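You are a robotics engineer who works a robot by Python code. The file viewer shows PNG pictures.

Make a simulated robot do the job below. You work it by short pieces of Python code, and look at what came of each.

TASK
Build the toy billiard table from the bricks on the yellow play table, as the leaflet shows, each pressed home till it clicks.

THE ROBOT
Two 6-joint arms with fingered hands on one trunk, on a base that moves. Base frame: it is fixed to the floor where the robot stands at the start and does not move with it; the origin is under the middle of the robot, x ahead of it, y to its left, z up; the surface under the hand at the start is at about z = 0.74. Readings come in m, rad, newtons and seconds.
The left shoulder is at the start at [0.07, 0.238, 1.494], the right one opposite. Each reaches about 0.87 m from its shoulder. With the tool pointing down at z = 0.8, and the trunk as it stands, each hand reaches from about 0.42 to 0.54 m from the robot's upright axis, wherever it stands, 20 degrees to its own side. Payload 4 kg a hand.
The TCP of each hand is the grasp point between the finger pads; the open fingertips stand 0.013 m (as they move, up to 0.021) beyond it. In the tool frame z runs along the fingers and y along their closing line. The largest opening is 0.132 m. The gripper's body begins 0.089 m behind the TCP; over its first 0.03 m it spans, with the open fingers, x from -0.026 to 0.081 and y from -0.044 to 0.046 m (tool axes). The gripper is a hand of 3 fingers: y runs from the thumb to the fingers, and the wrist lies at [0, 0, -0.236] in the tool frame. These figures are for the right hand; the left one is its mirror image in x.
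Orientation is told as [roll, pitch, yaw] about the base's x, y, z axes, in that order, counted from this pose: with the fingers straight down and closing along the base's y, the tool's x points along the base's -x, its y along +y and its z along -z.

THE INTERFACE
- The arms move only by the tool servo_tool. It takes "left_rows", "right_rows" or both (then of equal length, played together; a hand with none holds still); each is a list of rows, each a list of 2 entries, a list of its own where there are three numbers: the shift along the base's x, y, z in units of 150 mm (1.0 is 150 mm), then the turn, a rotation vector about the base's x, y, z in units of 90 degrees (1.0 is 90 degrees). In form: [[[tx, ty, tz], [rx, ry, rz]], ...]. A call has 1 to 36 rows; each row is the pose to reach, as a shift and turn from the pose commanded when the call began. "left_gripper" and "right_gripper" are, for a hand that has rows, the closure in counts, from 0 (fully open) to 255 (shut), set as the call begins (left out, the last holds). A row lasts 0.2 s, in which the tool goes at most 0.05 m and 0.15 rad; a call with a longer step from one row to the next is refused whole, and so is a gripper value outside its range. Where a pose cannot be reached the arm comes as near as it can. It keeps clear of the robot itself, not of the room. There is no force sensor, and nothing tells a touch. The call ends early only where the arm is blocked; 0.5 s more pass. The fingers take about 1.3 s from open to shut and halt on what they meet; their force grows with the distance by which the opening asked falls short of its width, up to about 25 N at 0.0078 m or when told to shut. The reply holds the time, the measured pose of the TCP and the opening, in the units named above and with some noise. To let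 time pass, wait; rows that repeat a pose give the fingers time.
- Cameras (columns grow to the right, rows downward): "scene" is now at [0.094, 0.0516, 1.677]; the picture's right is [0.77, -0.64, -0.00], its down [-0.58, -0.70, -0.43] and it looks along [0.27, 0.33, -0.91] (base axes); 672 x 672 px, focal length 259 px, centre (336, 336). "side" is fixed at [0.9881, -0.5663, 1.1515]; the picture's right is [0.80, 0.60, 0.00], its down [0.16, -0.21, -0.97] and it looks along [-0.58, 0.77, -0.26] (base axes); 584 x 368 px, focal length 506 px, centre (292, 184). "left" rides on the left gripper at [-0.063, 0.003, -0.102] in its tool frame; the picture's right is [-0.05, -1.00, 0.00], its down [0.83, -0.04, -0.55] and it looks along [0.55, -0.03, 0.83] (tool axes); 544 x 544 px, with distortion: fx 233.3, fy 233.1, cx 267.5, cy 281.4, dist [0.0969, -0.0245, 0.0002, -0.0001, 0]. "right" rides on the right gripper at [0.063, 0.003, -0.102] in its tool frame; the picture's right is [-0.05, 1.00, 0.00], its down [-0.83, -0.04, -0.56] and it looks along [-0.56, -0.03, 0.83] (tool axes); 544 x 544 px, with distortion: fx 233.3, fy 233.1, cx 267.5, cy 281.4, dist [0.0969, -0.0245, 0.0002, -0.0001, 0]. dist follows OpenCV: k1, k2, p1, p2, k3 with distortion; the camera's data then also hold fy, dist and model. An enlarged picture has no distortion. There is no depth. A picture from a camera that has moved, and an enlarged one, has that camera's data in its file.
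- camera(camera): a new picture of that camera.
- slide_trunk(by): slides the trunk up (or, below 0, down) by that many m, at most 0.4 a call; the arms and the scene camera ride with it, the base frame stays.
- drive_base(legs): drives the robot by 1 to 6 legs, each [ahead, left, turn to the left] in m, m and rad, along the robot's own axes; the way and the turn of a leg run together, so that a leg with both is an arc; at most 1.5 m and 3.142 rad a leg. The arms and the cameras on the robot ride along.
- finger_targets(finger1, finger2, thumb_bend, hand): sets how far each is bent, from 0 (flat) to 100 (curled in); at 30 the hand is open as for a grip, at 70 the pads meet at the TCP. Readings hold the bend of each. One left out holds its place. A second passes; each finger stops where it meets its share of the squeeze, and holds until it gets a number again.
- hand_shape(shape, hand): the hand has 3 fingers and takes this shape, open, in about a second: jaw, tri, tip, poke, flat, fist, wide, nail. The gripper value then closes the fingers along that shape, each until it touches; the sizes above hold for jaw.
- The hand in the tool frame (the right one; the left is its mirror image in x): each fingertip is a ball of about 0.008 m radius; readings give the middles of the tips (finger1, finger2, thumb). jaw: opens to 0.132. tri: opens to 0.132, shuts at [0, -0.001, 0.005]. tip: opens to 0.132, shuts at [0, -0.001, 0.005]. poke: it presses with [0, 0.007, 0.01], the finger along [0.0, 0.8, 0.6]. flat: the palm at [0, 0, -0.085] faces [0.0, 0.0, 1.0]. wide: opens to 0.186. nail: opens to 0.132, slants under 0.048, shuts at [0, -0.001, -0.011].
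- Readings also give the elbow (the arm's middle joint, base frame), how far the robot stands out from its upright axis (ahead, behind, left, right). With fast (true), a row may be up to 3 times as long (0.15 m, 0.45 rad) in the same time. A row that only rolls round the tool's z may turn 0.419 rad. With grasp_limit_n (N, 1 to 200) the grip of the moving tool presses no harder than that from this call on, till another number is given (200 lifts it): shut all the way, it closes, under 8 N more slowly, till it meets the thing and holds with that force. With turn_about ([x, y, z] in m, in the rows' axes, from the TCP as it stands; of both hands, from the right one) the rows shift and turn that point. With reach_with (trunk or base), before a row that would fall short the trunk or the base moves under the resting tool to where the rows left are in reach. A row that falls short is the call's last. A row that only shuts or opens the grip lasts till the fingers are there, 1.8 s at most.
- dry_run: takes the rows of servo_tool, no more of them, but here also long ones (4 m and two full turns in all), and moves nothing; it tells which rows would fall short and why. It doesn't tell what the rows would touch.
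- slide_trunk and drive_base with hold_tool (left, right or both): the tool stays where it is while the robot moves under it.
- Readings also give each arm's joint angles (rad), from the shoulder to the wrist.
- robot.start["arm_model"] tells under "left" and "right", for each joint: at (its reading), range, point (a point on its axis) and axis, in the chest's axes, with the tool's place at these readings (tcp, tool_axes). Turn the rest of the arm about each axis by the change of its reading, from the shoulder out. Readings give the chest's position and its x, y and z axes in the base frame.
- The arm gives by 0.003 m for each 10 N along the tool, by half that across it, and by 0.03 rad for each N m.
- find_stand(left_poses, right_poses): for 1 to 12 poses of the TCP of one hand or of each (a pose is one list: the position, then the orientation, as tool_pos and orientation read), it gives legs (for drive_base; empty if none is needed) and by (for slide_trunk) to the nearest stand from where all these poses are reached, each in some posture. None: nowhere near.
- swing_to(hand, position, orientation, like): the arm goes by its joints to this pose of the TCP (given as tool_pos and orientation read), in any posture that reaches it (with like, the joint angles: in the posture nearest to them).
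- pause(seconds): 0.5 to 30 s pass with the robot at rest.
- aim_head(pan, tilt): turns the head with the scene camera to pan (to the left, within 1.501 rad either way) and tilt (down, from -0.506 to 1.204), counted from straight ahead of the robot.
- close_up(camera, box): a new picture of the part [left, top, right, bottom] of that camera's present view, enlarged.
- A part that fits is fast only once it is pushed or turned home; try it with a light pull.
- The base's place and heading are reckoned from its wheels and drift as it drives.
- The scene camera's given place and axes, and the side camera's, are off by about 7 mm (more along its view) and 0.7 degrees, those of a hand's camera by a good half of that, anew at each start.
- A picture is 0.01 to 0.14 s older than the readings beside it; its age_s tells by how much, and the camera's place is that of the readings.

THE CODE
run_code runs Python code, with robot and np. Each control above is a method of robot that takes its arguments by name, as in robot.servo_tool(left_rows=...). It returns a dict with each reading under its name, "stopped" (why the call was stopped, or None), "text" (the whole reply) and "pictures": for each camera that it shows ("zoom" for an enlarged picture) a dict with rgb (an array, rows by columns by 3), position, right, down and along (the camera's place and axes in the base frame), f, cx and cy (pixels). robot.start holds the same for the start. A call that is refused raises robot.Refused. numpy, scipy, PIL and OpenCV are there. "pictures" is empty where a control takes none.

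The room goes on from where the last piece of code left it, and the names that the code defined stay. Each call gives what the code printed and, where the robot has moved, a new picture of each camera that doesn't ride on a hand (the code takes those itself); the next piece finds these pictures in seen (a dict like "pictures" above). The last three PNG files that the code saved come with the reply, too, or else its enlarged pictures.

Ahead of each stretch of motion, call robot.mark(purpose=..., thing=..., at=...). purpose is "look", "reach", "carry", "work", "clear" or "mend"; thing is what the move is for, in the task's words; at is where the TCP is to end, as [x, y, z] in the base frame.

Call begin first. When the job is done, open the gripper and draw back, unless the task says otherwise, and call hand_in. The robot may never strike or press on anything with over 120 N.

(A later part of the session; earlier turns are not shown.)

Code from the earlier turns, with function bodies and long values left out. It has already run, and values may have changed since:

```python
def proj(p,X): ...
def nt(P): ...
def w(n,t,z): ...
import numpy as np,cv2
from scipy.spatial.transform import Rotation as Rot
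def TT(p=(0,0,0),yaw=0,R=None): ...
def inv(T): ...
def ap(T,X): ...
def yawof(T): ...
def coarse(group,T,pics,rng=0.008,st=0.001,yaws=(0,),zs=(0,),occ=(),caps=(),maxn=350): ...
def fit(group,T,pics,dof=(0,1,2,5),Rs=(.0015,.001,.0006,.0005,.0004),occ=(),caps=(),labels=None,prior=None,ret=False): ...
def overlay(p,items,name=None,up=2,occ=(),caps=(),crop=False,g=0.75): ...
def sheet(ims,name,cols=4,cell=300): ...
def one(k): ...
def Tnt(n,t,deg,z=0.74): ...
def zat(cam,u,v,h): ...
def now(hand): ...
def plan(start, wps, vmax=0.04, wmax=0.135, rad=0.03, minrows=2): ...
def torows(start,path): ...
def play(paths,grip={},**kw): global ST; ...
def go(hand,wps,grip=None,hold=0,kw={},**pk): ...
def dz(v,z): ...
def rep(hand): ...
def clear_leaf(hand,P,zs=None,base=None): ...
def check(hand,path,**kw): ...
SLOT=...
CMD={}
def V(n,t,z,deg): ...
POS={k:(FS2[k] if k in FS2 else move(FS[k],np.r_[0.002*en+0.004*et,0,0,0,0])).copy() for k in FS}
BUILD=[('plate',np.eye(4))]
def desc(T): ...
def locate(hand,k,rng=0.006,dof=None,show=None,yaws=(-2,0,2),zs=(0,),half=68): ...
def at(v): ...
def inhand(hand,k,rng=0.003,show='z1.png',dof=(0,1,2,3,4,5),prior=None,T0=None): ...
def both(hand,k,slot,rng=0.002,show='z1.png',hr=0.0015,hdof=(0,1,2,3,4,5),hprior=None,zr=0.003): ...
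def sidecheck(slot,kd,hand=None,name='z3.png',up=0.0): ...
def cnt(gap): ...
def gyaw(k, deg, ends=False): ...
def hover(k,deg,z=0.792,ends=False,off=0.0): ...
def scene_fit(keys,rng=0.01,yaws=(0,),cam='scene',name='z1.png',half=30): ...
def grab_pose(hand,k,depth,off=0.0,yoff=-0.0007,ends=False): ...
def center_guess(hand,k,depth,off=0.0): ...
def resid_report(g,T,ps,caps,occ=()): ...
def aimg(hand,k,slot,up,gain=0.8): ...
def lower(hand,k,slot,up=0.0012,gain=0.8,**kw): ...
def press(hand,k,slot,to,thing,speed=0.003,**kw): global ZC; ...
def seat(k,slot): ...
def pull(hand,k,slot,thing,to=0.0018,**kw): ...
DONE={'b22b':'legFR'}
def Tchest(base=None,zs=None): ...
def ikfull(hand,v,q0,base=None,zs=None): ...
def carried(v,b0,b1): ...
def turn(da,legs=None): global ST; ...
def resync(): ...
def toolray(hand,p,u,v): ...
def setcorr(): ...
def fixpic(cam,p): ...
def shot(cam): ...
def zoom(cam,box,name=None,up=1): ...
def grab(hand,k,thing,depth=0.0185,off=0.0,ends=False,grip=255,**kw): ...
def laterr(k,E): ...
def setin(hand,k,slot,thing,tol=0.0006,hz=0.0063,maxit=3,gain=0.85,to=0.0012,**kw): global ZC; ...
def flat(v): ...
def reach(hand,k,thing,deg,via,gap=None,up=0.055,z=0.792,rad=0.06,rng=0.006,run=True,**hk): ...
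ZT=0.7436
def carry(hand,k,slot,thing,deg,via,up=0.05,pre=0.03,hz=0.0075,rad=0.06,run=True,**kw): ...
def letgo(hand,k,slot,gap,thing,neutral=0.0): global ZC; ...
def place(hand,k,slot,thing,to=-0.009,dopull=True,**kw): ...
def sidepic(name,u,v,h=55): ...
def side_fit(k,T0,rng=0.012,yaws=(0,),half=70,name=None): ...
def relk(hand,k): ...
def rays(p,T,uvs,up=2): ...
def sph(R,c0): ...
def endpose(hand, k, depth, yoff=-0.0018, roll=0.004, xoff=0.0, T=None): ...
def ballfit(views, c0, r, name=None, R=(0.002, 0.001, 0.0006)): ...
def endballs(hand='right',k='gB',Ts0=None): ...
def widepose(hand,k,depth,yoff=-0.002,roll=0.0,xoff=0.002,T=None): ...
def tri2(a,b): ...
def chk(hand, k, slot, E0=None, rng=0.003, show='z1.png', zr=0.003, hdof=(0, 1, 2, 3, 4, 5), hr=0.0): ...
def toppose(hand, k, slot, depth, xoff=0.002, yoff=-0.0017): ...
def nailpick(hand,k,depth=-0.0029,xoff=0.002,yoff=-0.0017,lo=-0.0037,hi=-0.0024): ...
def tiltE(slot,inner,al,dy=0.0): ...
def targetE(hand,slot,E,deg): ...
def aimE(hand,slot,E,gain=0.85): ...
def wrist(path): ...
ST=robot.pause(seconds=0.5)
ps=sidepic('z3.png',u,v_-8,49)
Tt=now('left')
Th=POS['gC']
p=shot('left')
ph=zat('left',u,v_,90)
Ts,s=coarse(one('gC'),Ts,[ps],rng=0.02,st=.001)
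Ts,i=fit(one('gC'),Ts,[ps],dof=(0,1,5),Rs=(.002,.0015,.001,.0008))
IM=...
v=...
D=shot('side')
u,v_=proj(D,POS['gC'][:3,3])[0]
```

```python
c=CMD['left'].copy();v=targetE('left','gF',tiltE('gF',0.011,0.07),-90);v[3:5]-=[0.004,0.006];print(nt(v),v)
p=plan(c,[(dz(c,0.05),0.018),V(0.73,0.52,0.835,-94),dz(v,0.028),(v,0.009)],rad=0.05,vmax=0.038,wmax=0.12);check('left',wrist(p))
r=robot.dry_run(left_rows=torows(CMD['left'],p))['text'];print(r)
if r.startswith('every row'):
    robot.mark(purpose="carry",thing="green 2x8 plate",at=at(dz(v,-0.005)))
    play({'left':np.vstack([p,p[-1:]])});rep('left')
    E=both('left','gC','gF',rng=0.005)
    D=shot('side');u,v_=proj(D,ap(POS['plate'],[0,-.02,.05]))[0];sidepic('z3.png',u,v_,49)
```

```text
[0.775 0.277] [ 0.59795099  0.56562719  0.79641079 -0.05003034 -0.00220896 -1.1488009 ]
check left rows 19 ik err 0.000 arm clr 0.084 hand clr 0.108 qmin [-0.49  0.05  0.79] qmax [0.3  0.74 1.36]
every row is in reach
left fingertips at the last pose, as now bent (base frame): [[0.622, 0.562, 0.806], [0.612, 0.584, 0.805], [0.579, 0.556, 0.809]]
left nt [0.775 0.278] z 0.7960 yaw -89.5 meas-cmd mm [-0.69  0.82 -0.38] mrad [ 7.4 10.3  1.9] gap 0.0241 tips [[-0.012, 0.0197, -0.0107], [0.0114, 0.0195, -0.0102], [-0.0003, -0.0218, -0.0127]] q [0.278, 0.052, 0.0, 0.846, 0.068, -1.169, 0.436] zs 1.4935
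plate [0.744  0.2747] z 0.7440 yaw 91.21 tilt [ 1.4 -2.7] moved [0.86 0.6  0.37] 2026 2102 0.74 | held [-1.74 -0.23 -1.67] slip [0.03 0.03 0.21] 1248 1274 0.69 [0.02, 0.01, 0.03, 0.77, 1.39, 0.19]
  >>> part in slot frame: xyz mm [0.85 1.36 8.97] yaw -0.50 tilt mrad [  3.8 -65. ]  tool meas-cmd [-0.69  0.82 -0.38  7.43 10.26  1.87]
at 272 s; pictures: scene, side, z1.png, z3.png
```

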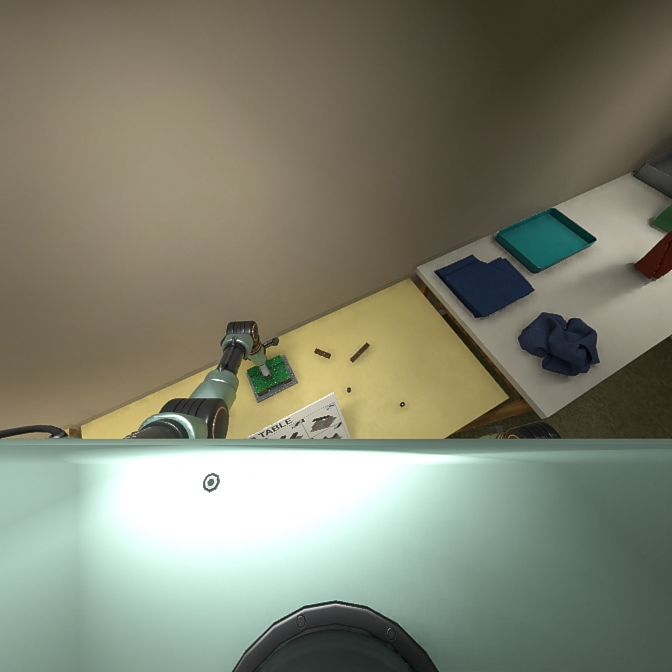

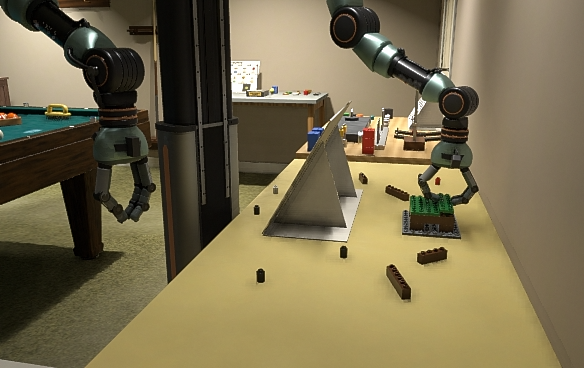

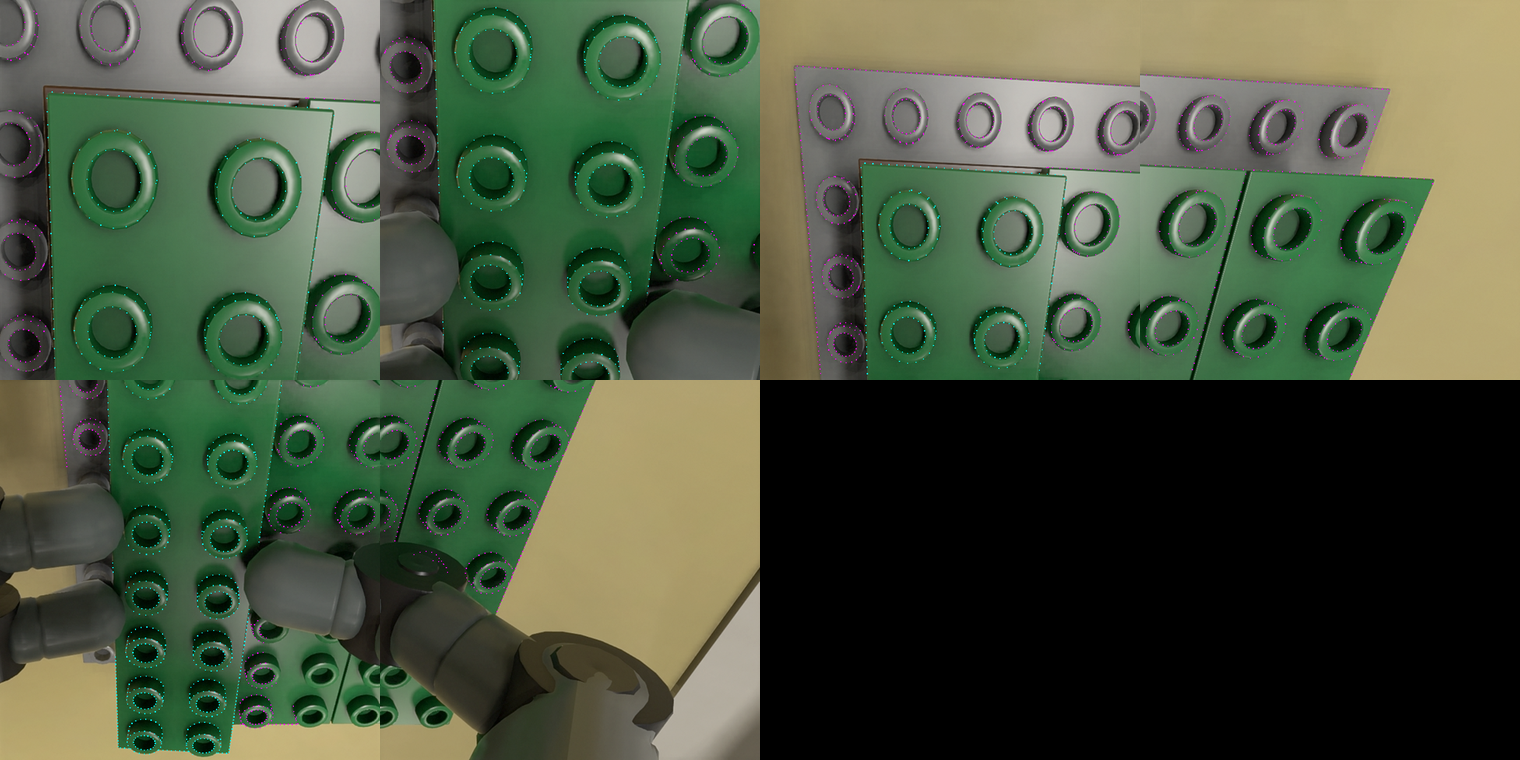

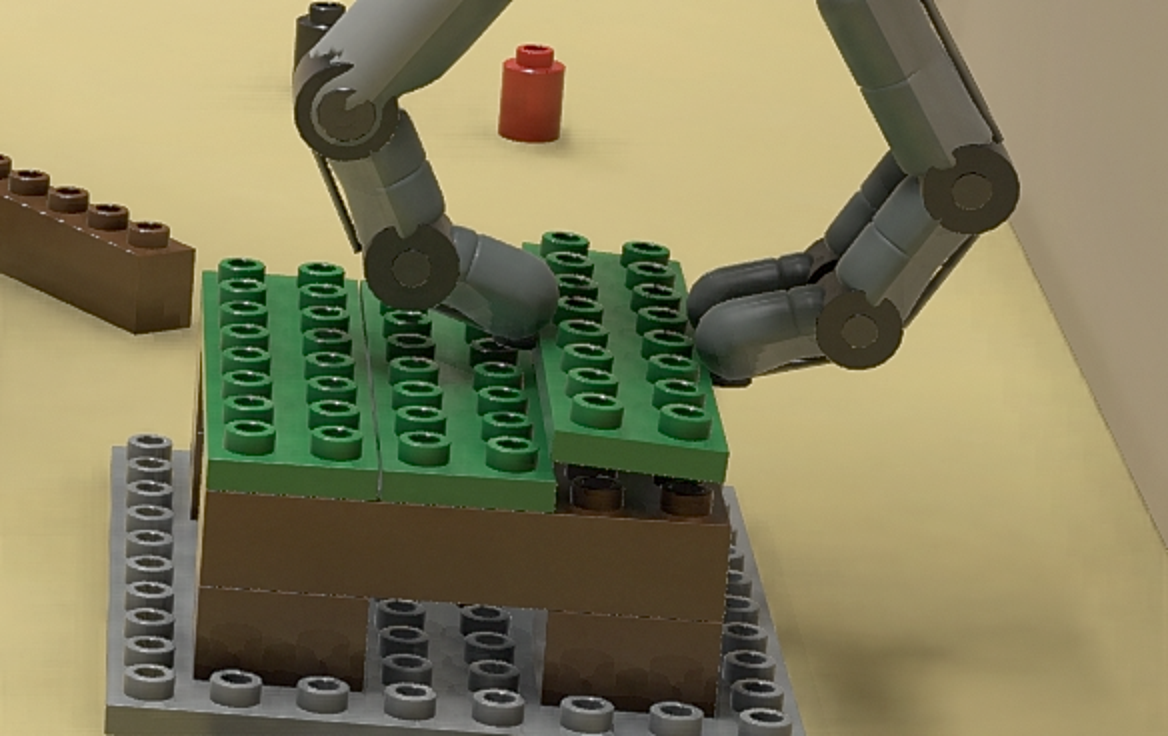

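```python
def edges(E): print('  inner edge %.2f outer %.2f'%((E[2,3]+.0157*abs(E[1,2]))*1e3,(E[2,3]-.0157*abs(E[1,2]))*1e3))
v=aimE('left','gF',tiltE('gF',0.0073,0.085,dy=0.0001));print((v-CMD['left'])*1e3)
robot.mark(purpose="carry",thing="green 2x8 plate",at=at(v))
go('left',[(dz(v,0.002),0.001),(v,0.0015)],rad=0.0003,hold=2,kw=dict(grasp_limit_n=4));rep('left')
E=both('left','gC','gF',rng=0.003);edges(E)
D=shot('side');u,v_=proj(D,ap(POS['plate'],[0,-.02,.05]))[0];sidepic('z3.png',u,v_,49);
```

```text
[  1.38605416  -0.13699798  -2.99907654 -16.96476104   3.64031609
   7.28827666]
left nt [0.776 0.277] z 0.7951 yaw -89.3 meas-cmd mm [-0.43  0.7   1.71] mrad [ 6.6 12.1 -2.1] gap 0.024 tips [[-0.0117, 0.0201, -0.0101], [0.0116, 0.0198, -0.0106], [-0.0003, -0.0218, -0.0127]] q [0.307, 0.054, 0.0, 0.794, 0.073, -1.162, 0.435] zs 1.4935
plate [0.7438 0.2739] z 0.7452 yaw 91.19 tilt [ 3.8 -3.9] moved [ 0.16 -0.84  1.19] 1958 2055 0.73 | held [-1.6  -0.47 -1.7 ] slip [ 0.14 -0.24 -0.03] 1015 1050 0.61 [0.02, 0.01, 0.03, 0.85, 1.54, 0.22]
  >>> part in slot frame: xyz mm [0.96 0.09 6.98] yaw -0.33 tilt mrad [-22.7 -86.2]  tool meas-cmd [-0.43  0.7   1.71  6.6  12.06 -2.12]
  inner edge 8.34 outer 5.63
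at 273 s; pictures: scene, side, z1.png, z3.png
```

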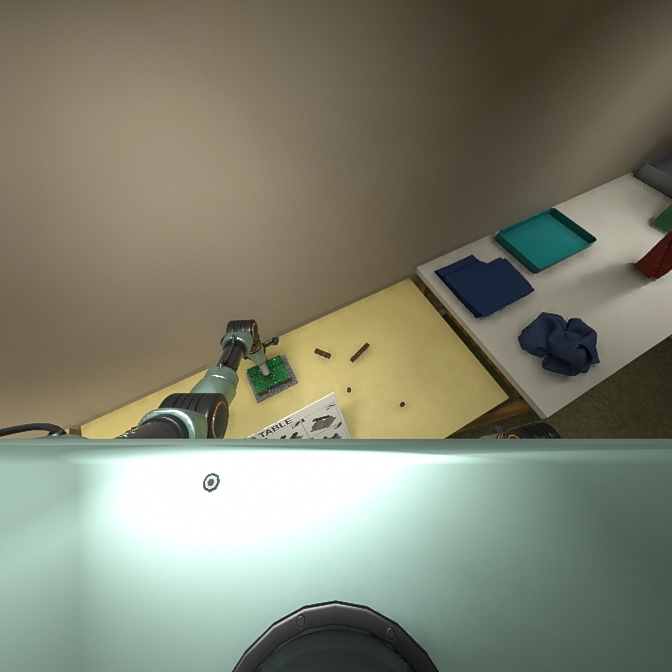

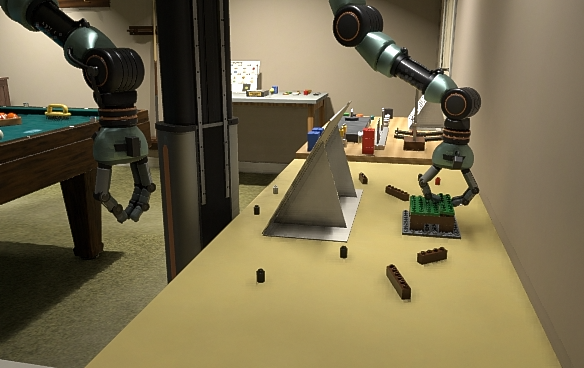

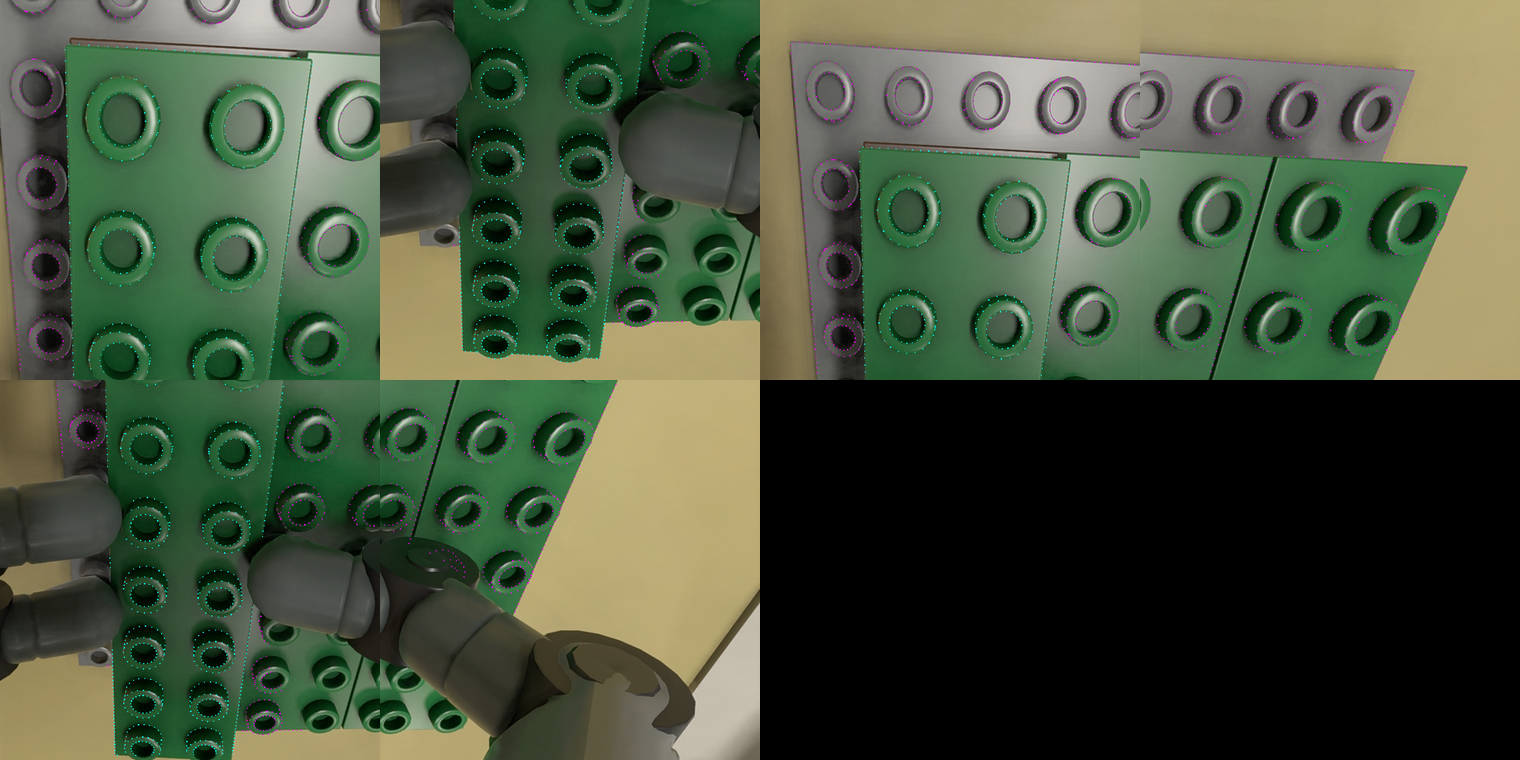

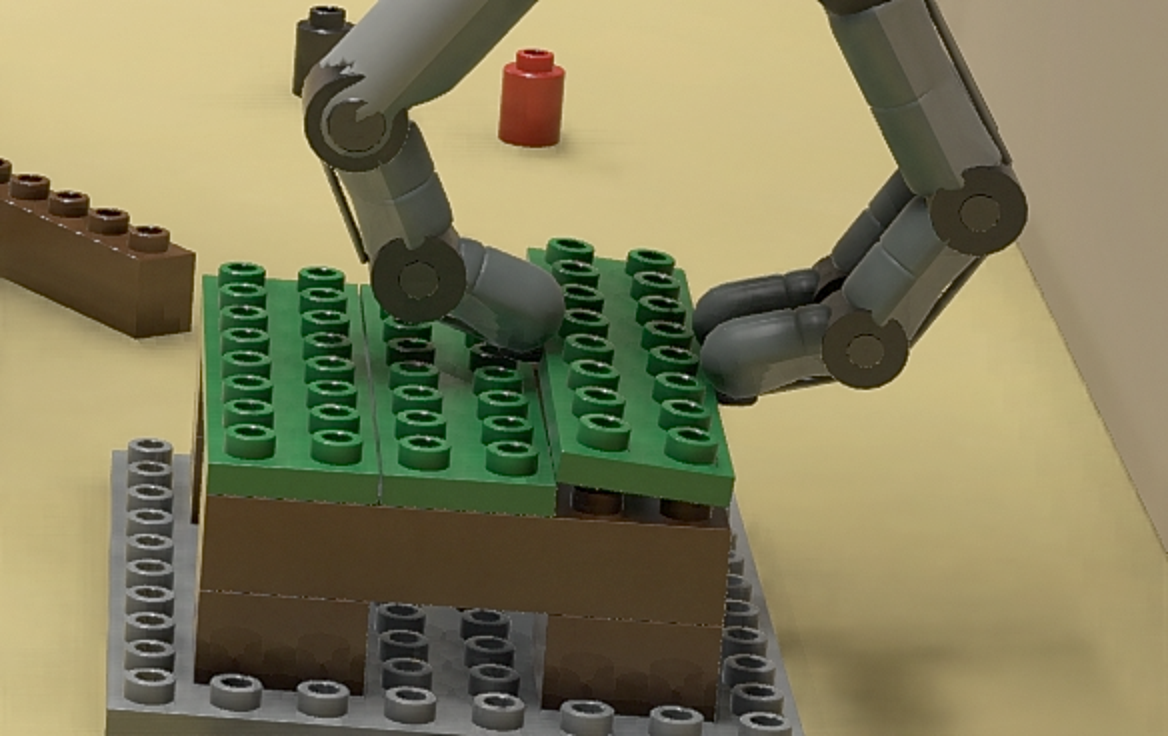

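```python
Ed=tiltE('gF',0.0078,0.086,dy=0.0001)@TT(R=Rot.from_rotvec([0,-0.012,0]).as_matrix())
v=aimE('left','gF',Ed,gain=0.9);print((v-CMD['left'])*1e3)
go('left',[(v,0.001)],hold=1,kw=dict(grasp_limit_n=5))
E=both('left','gC','gF',rng=0.003);edges(E)
```

```text
[ 0.51985067 -0.72178761 -0.55427588  0.45695387 -9.26243705  4.27526241]
plate [0.7447 0.2736] z 0.7430 yaw 91.22 tilt [ 1.1 -3.2] moved [ 0.9   0.09 -2.17] 1962 2051 0.71 | held [-1.74 -0.43 -1.88] slip [-0.14  0.03 -0.18] 1247 1268 0.69 [0.01, 0.01, 0.03, 0.77, 1.38, 0.19]
  >>> part in slot frame: xyz mm [0.17 0.2  6.49] yaw 0.20 tilt mrad [ -6.5 -84.1]  tool meas-cmd [-0.06  0.84 -0.51 10.28 11.25  3.06]
  inner edge 7.81 outer 5.17
at 274 s; pictures: scene, side, z1.png
```

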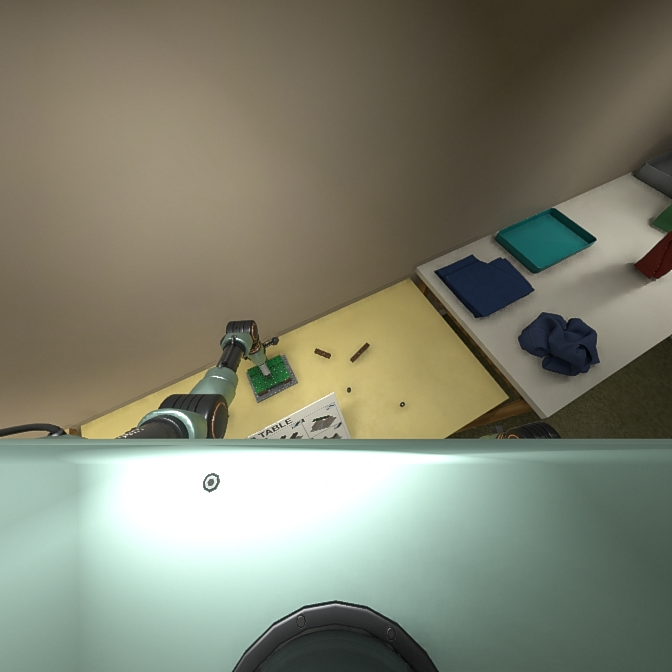

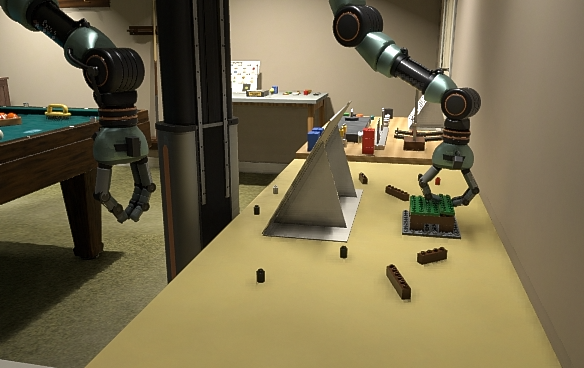

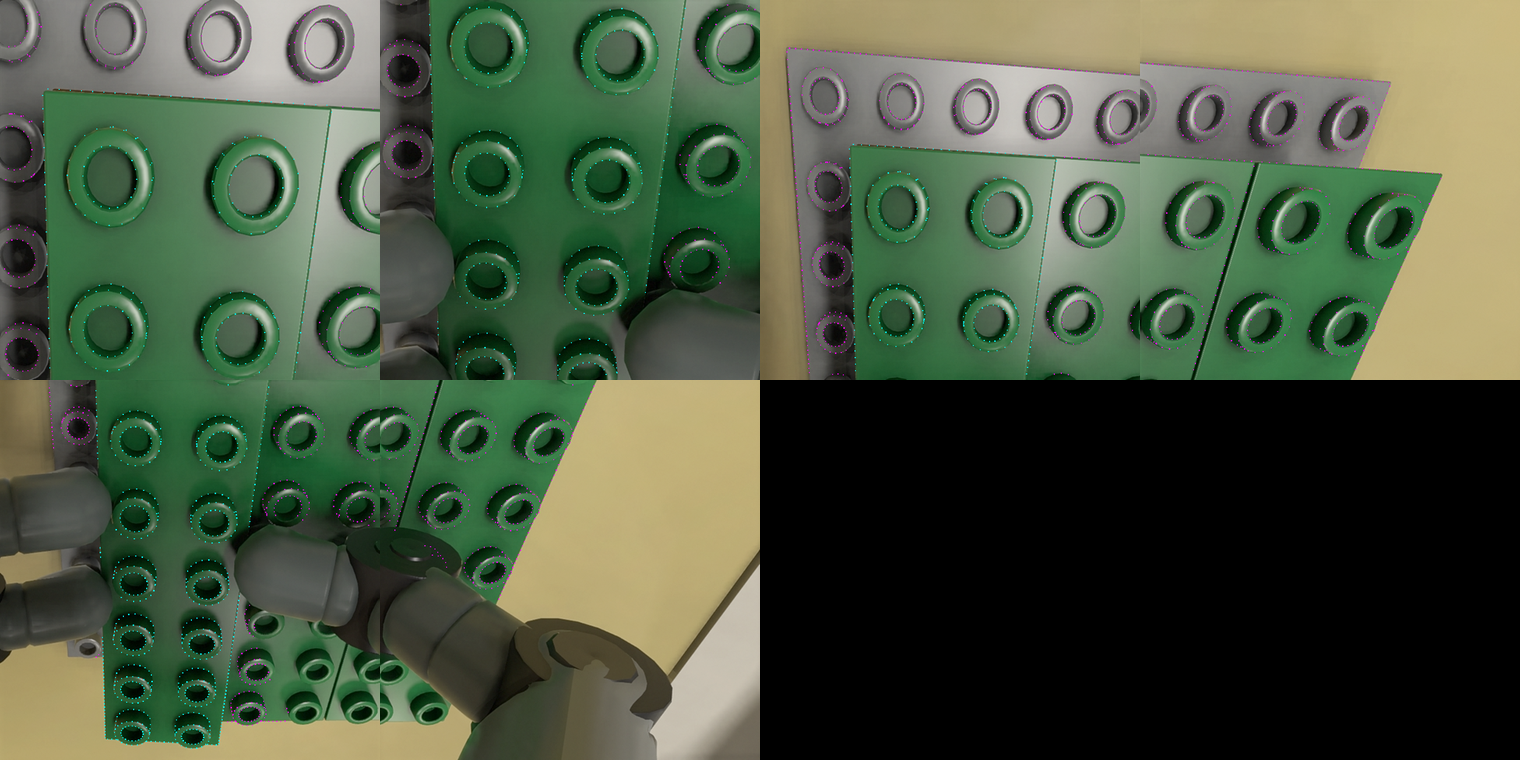

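```python
Ed=tiltE('gF',0.0070,0.086,dy=0.0001)@TT(R=Rot.from_rotvec([0,-0.004,0]).as_matrix())
v=aimE('left','gF',Ed,gain=0.75);print((v-CMD['left'])*1e3)
go('left',[(v,0.001)],hold=1)
E=both('left','gC','gF',rng=0.003);edges(E)
if laterr('gC',E)<0.00045:
    c=CMD['left'].copy();v=dz(flat(c),0.028);v[3:5]=[-0.008,-0.009];robot.mark(purpose="work",thing="green 2x8 plate",at=at(dz(c,0.008)))
    p=plan(c,[(dz(c,0.004),0.003),(v,0.012)],rad=0.001)
    play({'left':np.vstack([c[None],p[:2]])},{'left':cnt(0.030)});play({'left':p[2:]},grasp_limit_n=200)
    ST=robot.finger_targets(finger1=70,finger2=70,thumb_bend=70,hand='left');rep('left');print(ST['left_bend'])
    E=chk('left','gC','gF',E0=TT([0,0,.004]),rng=0.006,hr=0.002)
D=shot('side');u,v_=proj(D,ap(POS['plate'],[0,-.02,.055]))[0];sidepic('z3.png',u,v_,49);
```

```text
[ 0.25746833 -0.02250323 -0.844018   -1.34273087 -2.13570859 -2.89110843]
plate [0.7428 0.2745] z 0.7447 yaw 91.20 tilt [ 4.  -1.1] moved [-2.07  0.1   1.69] 1940 2048 0.69 | held [-1.71 -0.44 -1.8 ] slip [ 0.03 -0.01  0.08] 1248 1277 0.68 [0.02, 0.01, 0.03, 0.75, 1.36, 0.19]
  >>> part in slot frame: xyz mm [-0.23  0.07  5.05] yaw -0.16 tilt mrad [  4.9 -82.2]  tool meas-cmd [-1.97  0.79  0.57  9.42 10.53 -2.04]
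  inner edge 6.34 outer 3.76
left nt [0.775 0.275] z 0.8199 yaw -89.3 meas-cmd mm [-1.17 -0.84 -0.11] mrad [ 4.3  7.3 -4.3] gap 0.0 tips [[-0.0116, 0.0055, -0.0005], [0.012, 0.0053, -0.0008], [-0.0007, -0.0044, -0.0019]] q [0.197, 0.051, 0.0, 1.045, 0.056, -1.246, 0.457] zs 1.4935
[73.0, 73.0, 69.0]
plate [0.7423 0.2733] z 0.7436 yaw 91.03 tilt [ 4.1 -3. ] moved [-0.06 -1.3  -1.13] 2100 2197 0.78 | part in tool [-1.04 -0.57 27.77] 535 543 0.99 [0.05, 0.03, 0.08, 2.5, 4.52, 0.62]
  >>> part in slot frame: xyz mm [-0.06 -0.25  3.92] yaw -0.03 tilt mrad [ 4.1 33.4]  tool meas-cmd [-1.17 -0.84 -0.11  4.31  7.34 -4.26]
at 279 s; pictures: scene, side, z1.png, z3.png
```

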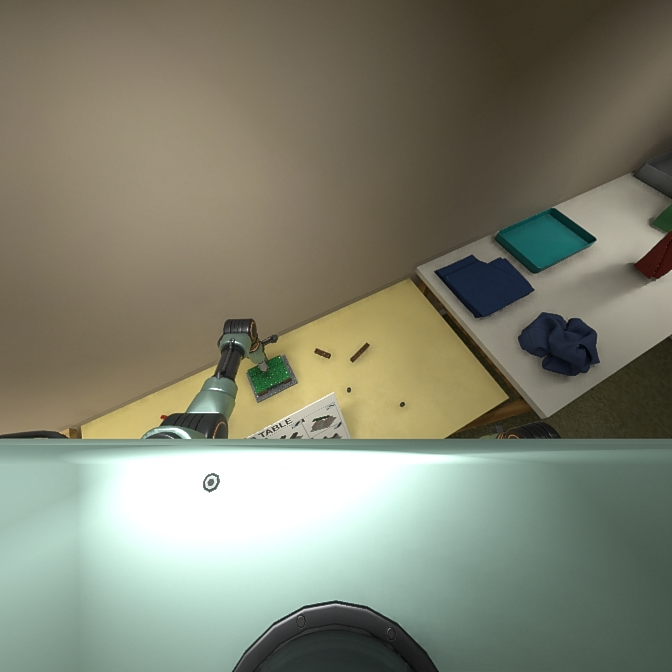

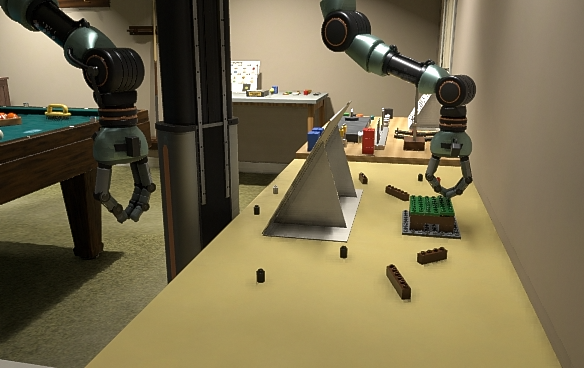

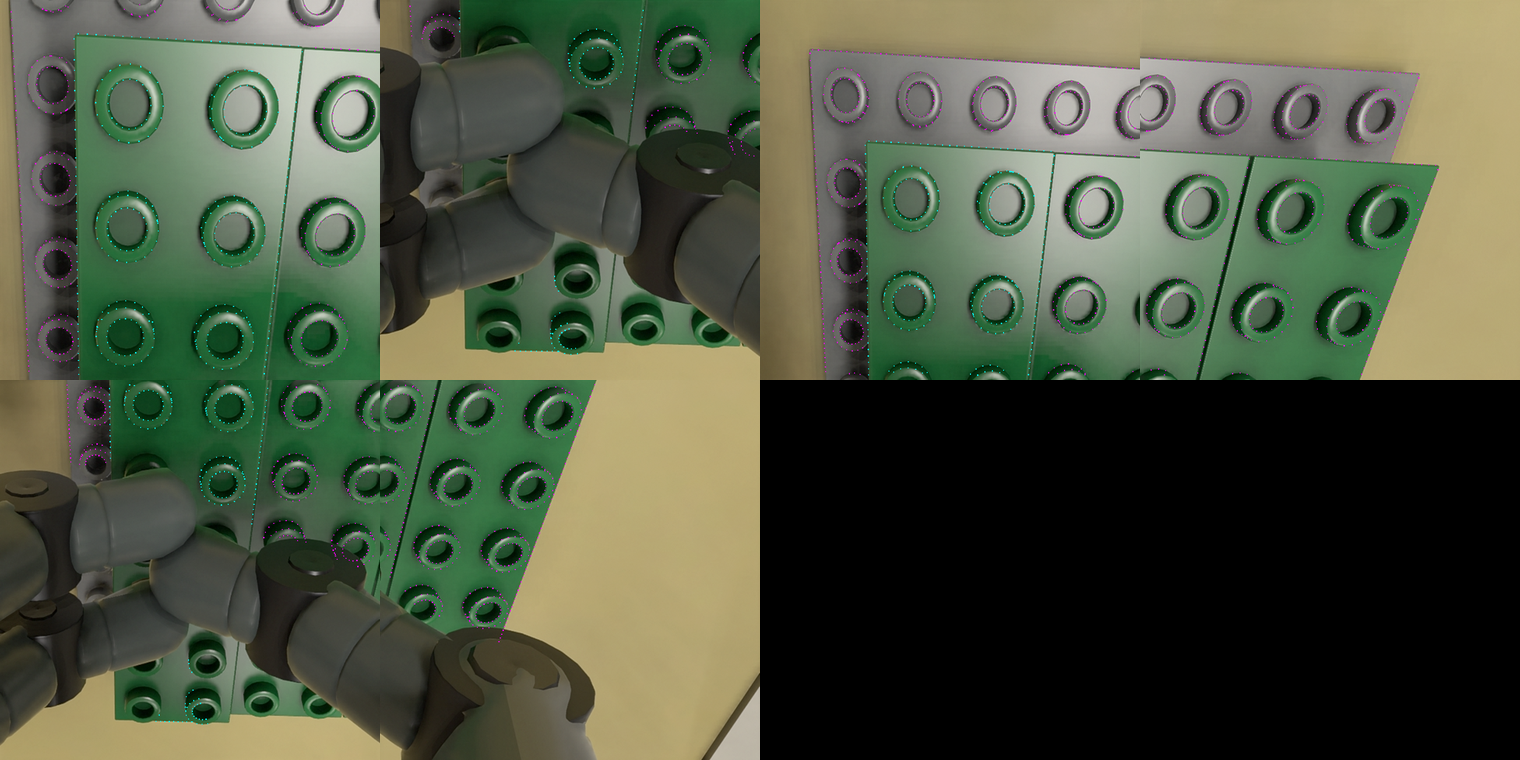

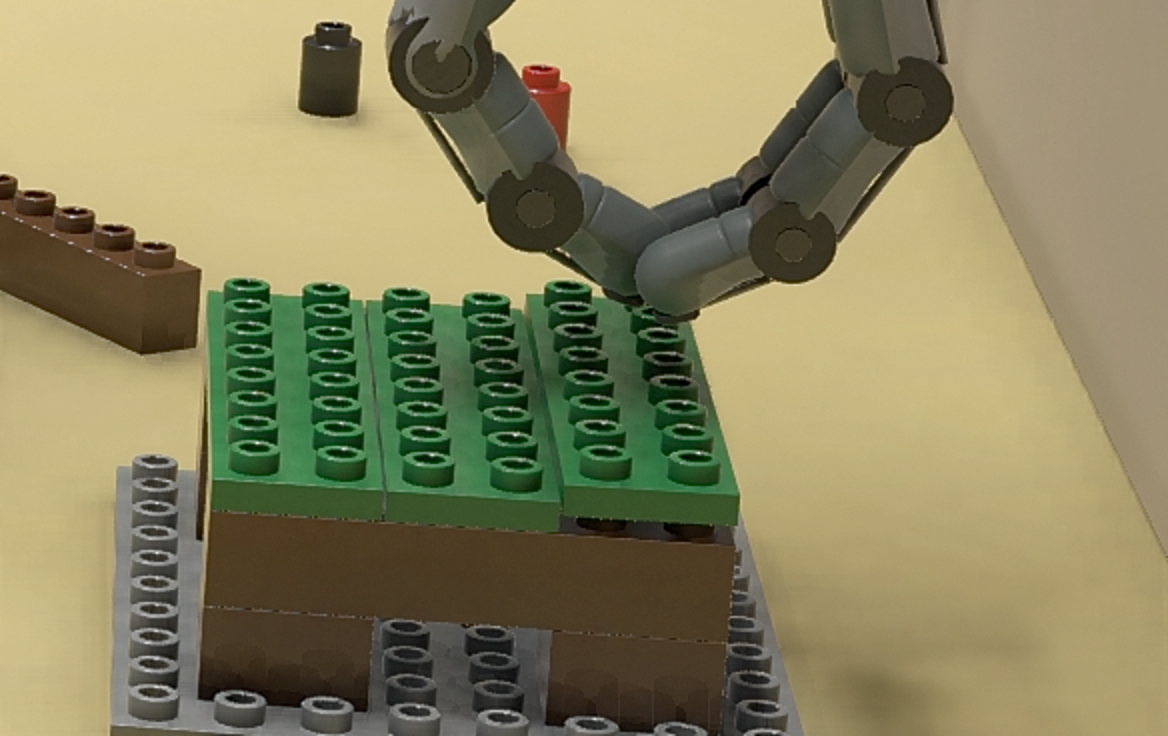

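```python
v=toppose('left','gC','gF',0.003,xoff=-0.001,yoff=-0.0006);c=CMD['left'].copy();print((v-c)*1e3)
robot.mark(purpose="work",thing="green 2x8 plate",at=at(v))
go('left',[(dz(v,0.023),0.0015),(v,0.004)],rad=0.001,hold=1);rep('left')
E=chk('left','gC','gF',rng=0.005)
D=shot('side');u,v_=proj(D,ap(POS['plate'],[0,-.02,.05]))[0];sidepic('z3.png',u,v_,49);
```

```text
[ -0.29201693  -0.14672191 -28.68152893  -0.37307198   4.69197794
   6.61973076]
left nt [0.776 0.277] z 0.8106 yaw -89.0 meas-cmd mm [-1.44  1.   19.28] mrad [ 9.7 14.  -4.8] gap 0.0047 tips [[-0.0129, 0.0083, 0.0058], [0.0118, 0.009, 0.0064], [-0.0001, -0.0082, 0.0042]] q [0.244, 0.047, 0.0, 0.934, 0.044, -1.19, 0.461] zs 1.4953
plate [0.7437 0.2739] z 0.7438 yaw 91.11 tilt [ 3.6 -3.4] moved [1.14 1.09 0.28] 1961 2057 0.74 | part in tool [-2.57  0.41 21.8 ] 566 580 0.85 [0.04, 0.03, 0.07, 2.56, 4.25, 0.43]
  >>> part in slot frame: xyz mm [-0.12 -0.11  0.27] yaw 0.02 tilt mrad [5.7 8.3]  tool meas-cmd [-1.44  1.   19.28  9.73 14.01 -4.79]
at 282 s; pictures: scene, side, z1.png, z3.png
```

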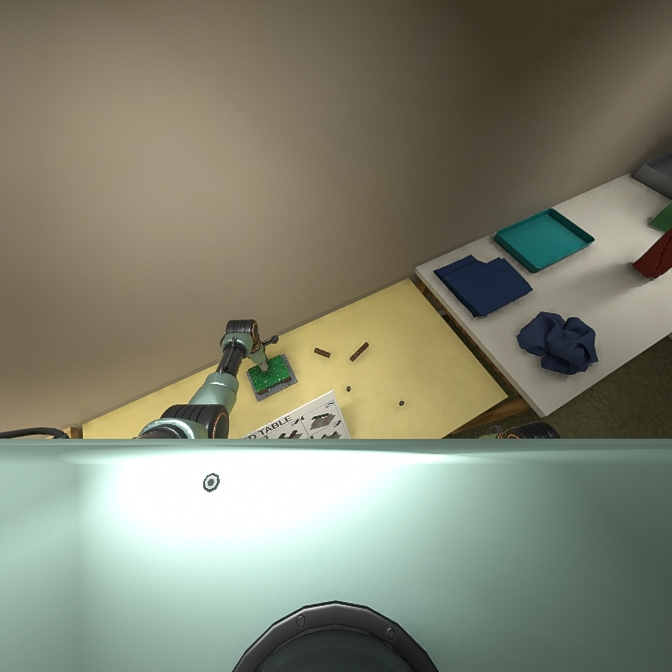

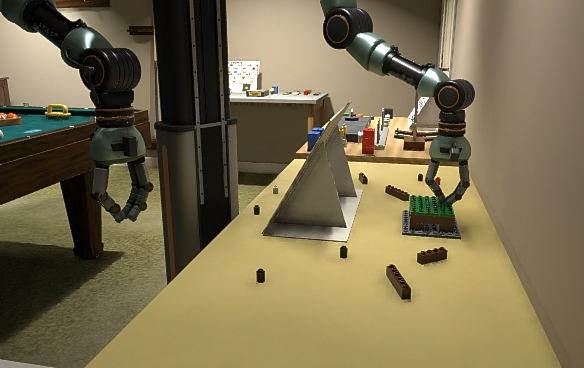

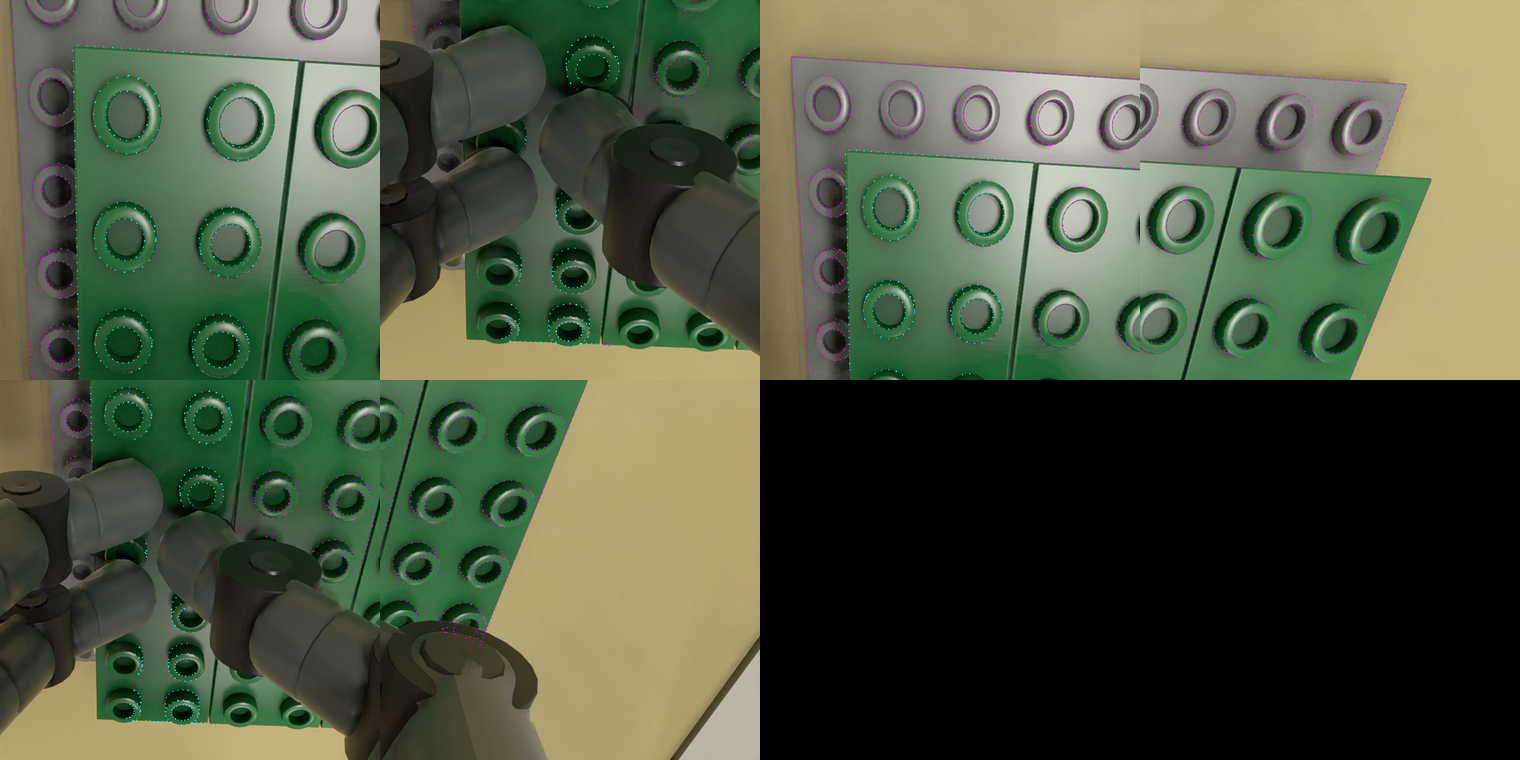

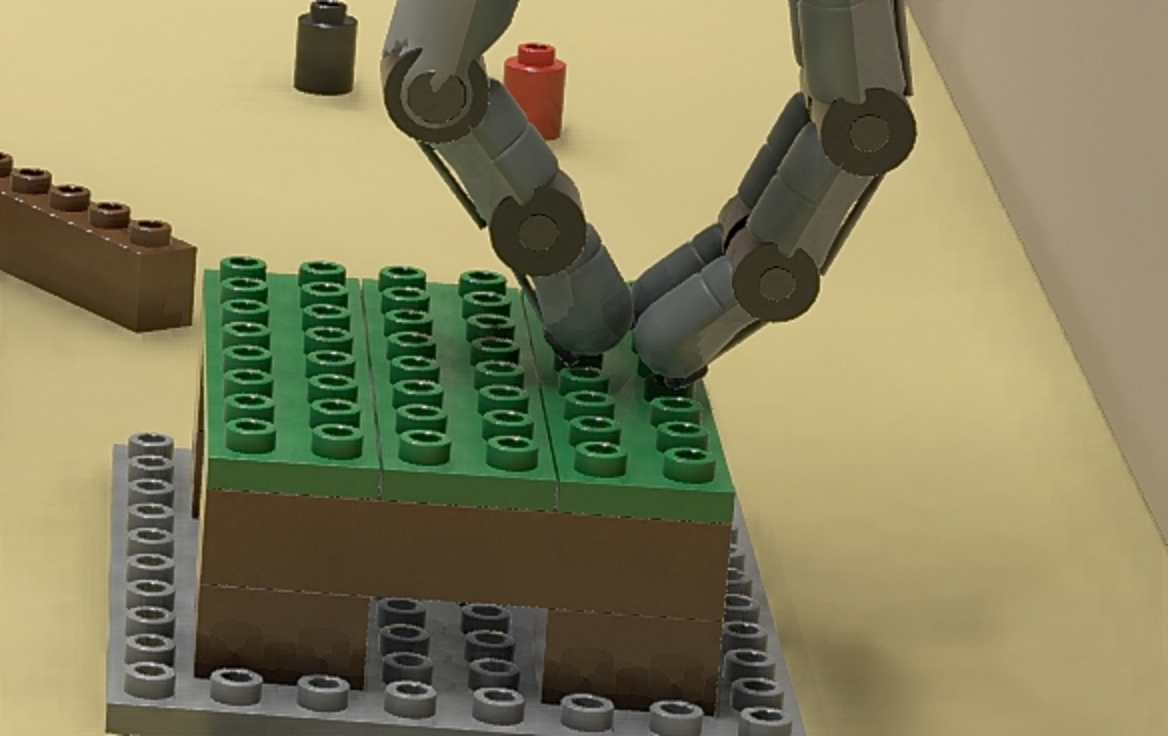

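```python
c=CMD['left'].copy();v=dz(c,0.042);robot.mark(purpose="clear",thing="green 2x8 plate",at=at(v))
go('left',[(v,0.014)])
E=chk('left','gC','gF',rng=0.006,show='z1.png');seat('gC','gF')
BUILD.append(('g',SLOT['gF']));DONE['gC']='gF'
bL=np.array(ST['robot x, y, heading']);bR=np.array([0.1351,0.3332,0.906]);B0=TT([*POS['plate'][:2,3],ZT],yawof(POS['plate']))
for zs in (1.494,1.464):
    print('zs',zs)
    for s in ['red','white','kFL','kNL','kFR','kNR','railL','railR','railF','railN']:
        P=ap(B0,SLOT[s][:3,3])+[0,0,.008];o=[]
        for h,b in(('left',bL),('right',bR)):
            q,e,a,hd=clear_leaf(h,P-([0,0,0] if h=='left' else w(0,0.009,0)),zs=zs,base=b);o.append('%s err %.3f elbow %.2f arm %.3f'%(h,e,q[2],a))
        print('  ',s,o)
    for k in['red','k3','b14b','b16b']:
        q,e,a,hd=clear_leaf('left',[*POS[k][:2,3],0.759],zs=zs,base=bL);print('  pick',k,'err %.3f elbow %.2f arm %.3f hand %.3f'%(e,q[2],a,hd))
```

```text
plate [0.744  0.2739] z 0.7442 yaw 91.22 tilt [ 2.8 -2.7] moved [0.19 0.15 0.34] 2276 2344 0.77 | part in tool [-1.7  -0.12 45.43] 595 609 0.99 [0.05, 0.04, 0.08, 3.48, 5.47, 0.53]
  >>> part in slot frame: xyz mm [-0.1  -0.11  0.35] yaw 0.01 tilt mrad [6.4 8.1]  tool meas-cmd [-0.51  0.58  1.34 10.03 10.3   1.47]
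  seat: z 0.01 mm tilt [ 3.1 -3.6] 650 1.19
zs 1.494
   red ['left err 0.000 elbow 0.98 arm 0.079', 'right err 0.000 elbow 1.03 arm 0.076']
   white ['left err 0.000 elbow 1.14 arm 0.064', 'right err 0.000 elbow 0.98 arm 0.075']
   kFL ['left err 0.000 elbow 0.99 arm 0.092', 'right err 0.000 elbow 0.56 arm 0.129']
   kNL ['left err 0.000 elbow 1.29 arm 0.049', 'right err 0.000 elbow 1.01 arm 0.063']
   kFR ['left err 0.000 elbow 0.70 arm 0.116', 'right err 0.000 elbow 0.95 arm 0.096']
   kNR ['left err 0.000 elbow 1.08 arm 0.058', 'right err 0.000 elbow 1.26 arm 0.051']
   railL ['left err 0.000 elbow 1.16 arm 0.067', 'right err 0.000 elbow 0.83 arm 0.089']
   railR ['left err 0.000 elbow 0.92 arm 0.081', 'right err 0.000 elbow 1.12 arm 0.069']
   railF ['left err 0.000 elbow 0.88 arm 0.099', 'right err 0.000 elbow 0.81 arm 0.106']
   railN ['left err 0.000 elbow 1.21 arm 0.051', 'right err 0.000 elbow 1.16 arm 0.054']
  pick red err 0.014 elbow 0.25 arm 0.147 hand 0.197
  pick k3 err 0.001 elbow 0.25 arm 0.136 hand 0.179
  pick b14b err 0.000 elbow 1.22 arm 0.059 hand 0.031
  pick b16b err 0.000 elbow 1.21 arm 0.026 hand 0.064
zs 1.464
   red ['left err 0.000 elbow 1.15 arm 0.054', 'right err 0.000 elbow 1.19 arm 0.053']
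   white ['left err 0.000 elbow 1.29 arm 0.041', 'right err 0.000 elbow 1.15 arm 0.050']
   kFL ['left err 0.000 elbow 1.16 arm 0.069', 'right err 0.000 elbow 0.83 arm 0.095']
   kNL ['left err 0.000 elbow 1.43 arm 0.032', 'right err 0.000 elbow 1.17 arm 0.042']
   kFR ['left err 0.000 elbow 0.92 arm 0.086', 'right err 0.000 elbow 1.12 arm 0.073']
   kNR ['left err 0.000 elbow 1.24 arm 0.037', 'right err 0.000 elbow 1.40 arm 0.032']
   railL ['left err 0.000 elbow 1.31 arm 0.045', 'right err 0.000 elbow 1.03 arm 0.061']
   railR ['left err 0.000 elbow 1.10 arm 0.055', 'right err 0.000 elbow 1.28 arm 0.046']
   railF ['left err 0.000 elbow 1.06 arm 0.074', 'right err 0.000 elbow 1.01 arm 0.080']
   railN ['left err 0.000 elbow 1.36 arm 0.032', 'right err 0.000 elbow 1.31 arm 0.034']
  pick red err 0.000 elbow 0.53 arm 0.128 hand 0.207
  pick k3 err 0.000 elbow 0.72 arm 0.132 hand 0.180
  pick b14b err 0.000 elbow 1.38 arm 0.060 hand 0.031
  pick b16b err 0.000 elbow 1.37 arm 0.017 hand 0.064
at 283 s; pictures: scene, side, z1.png
```

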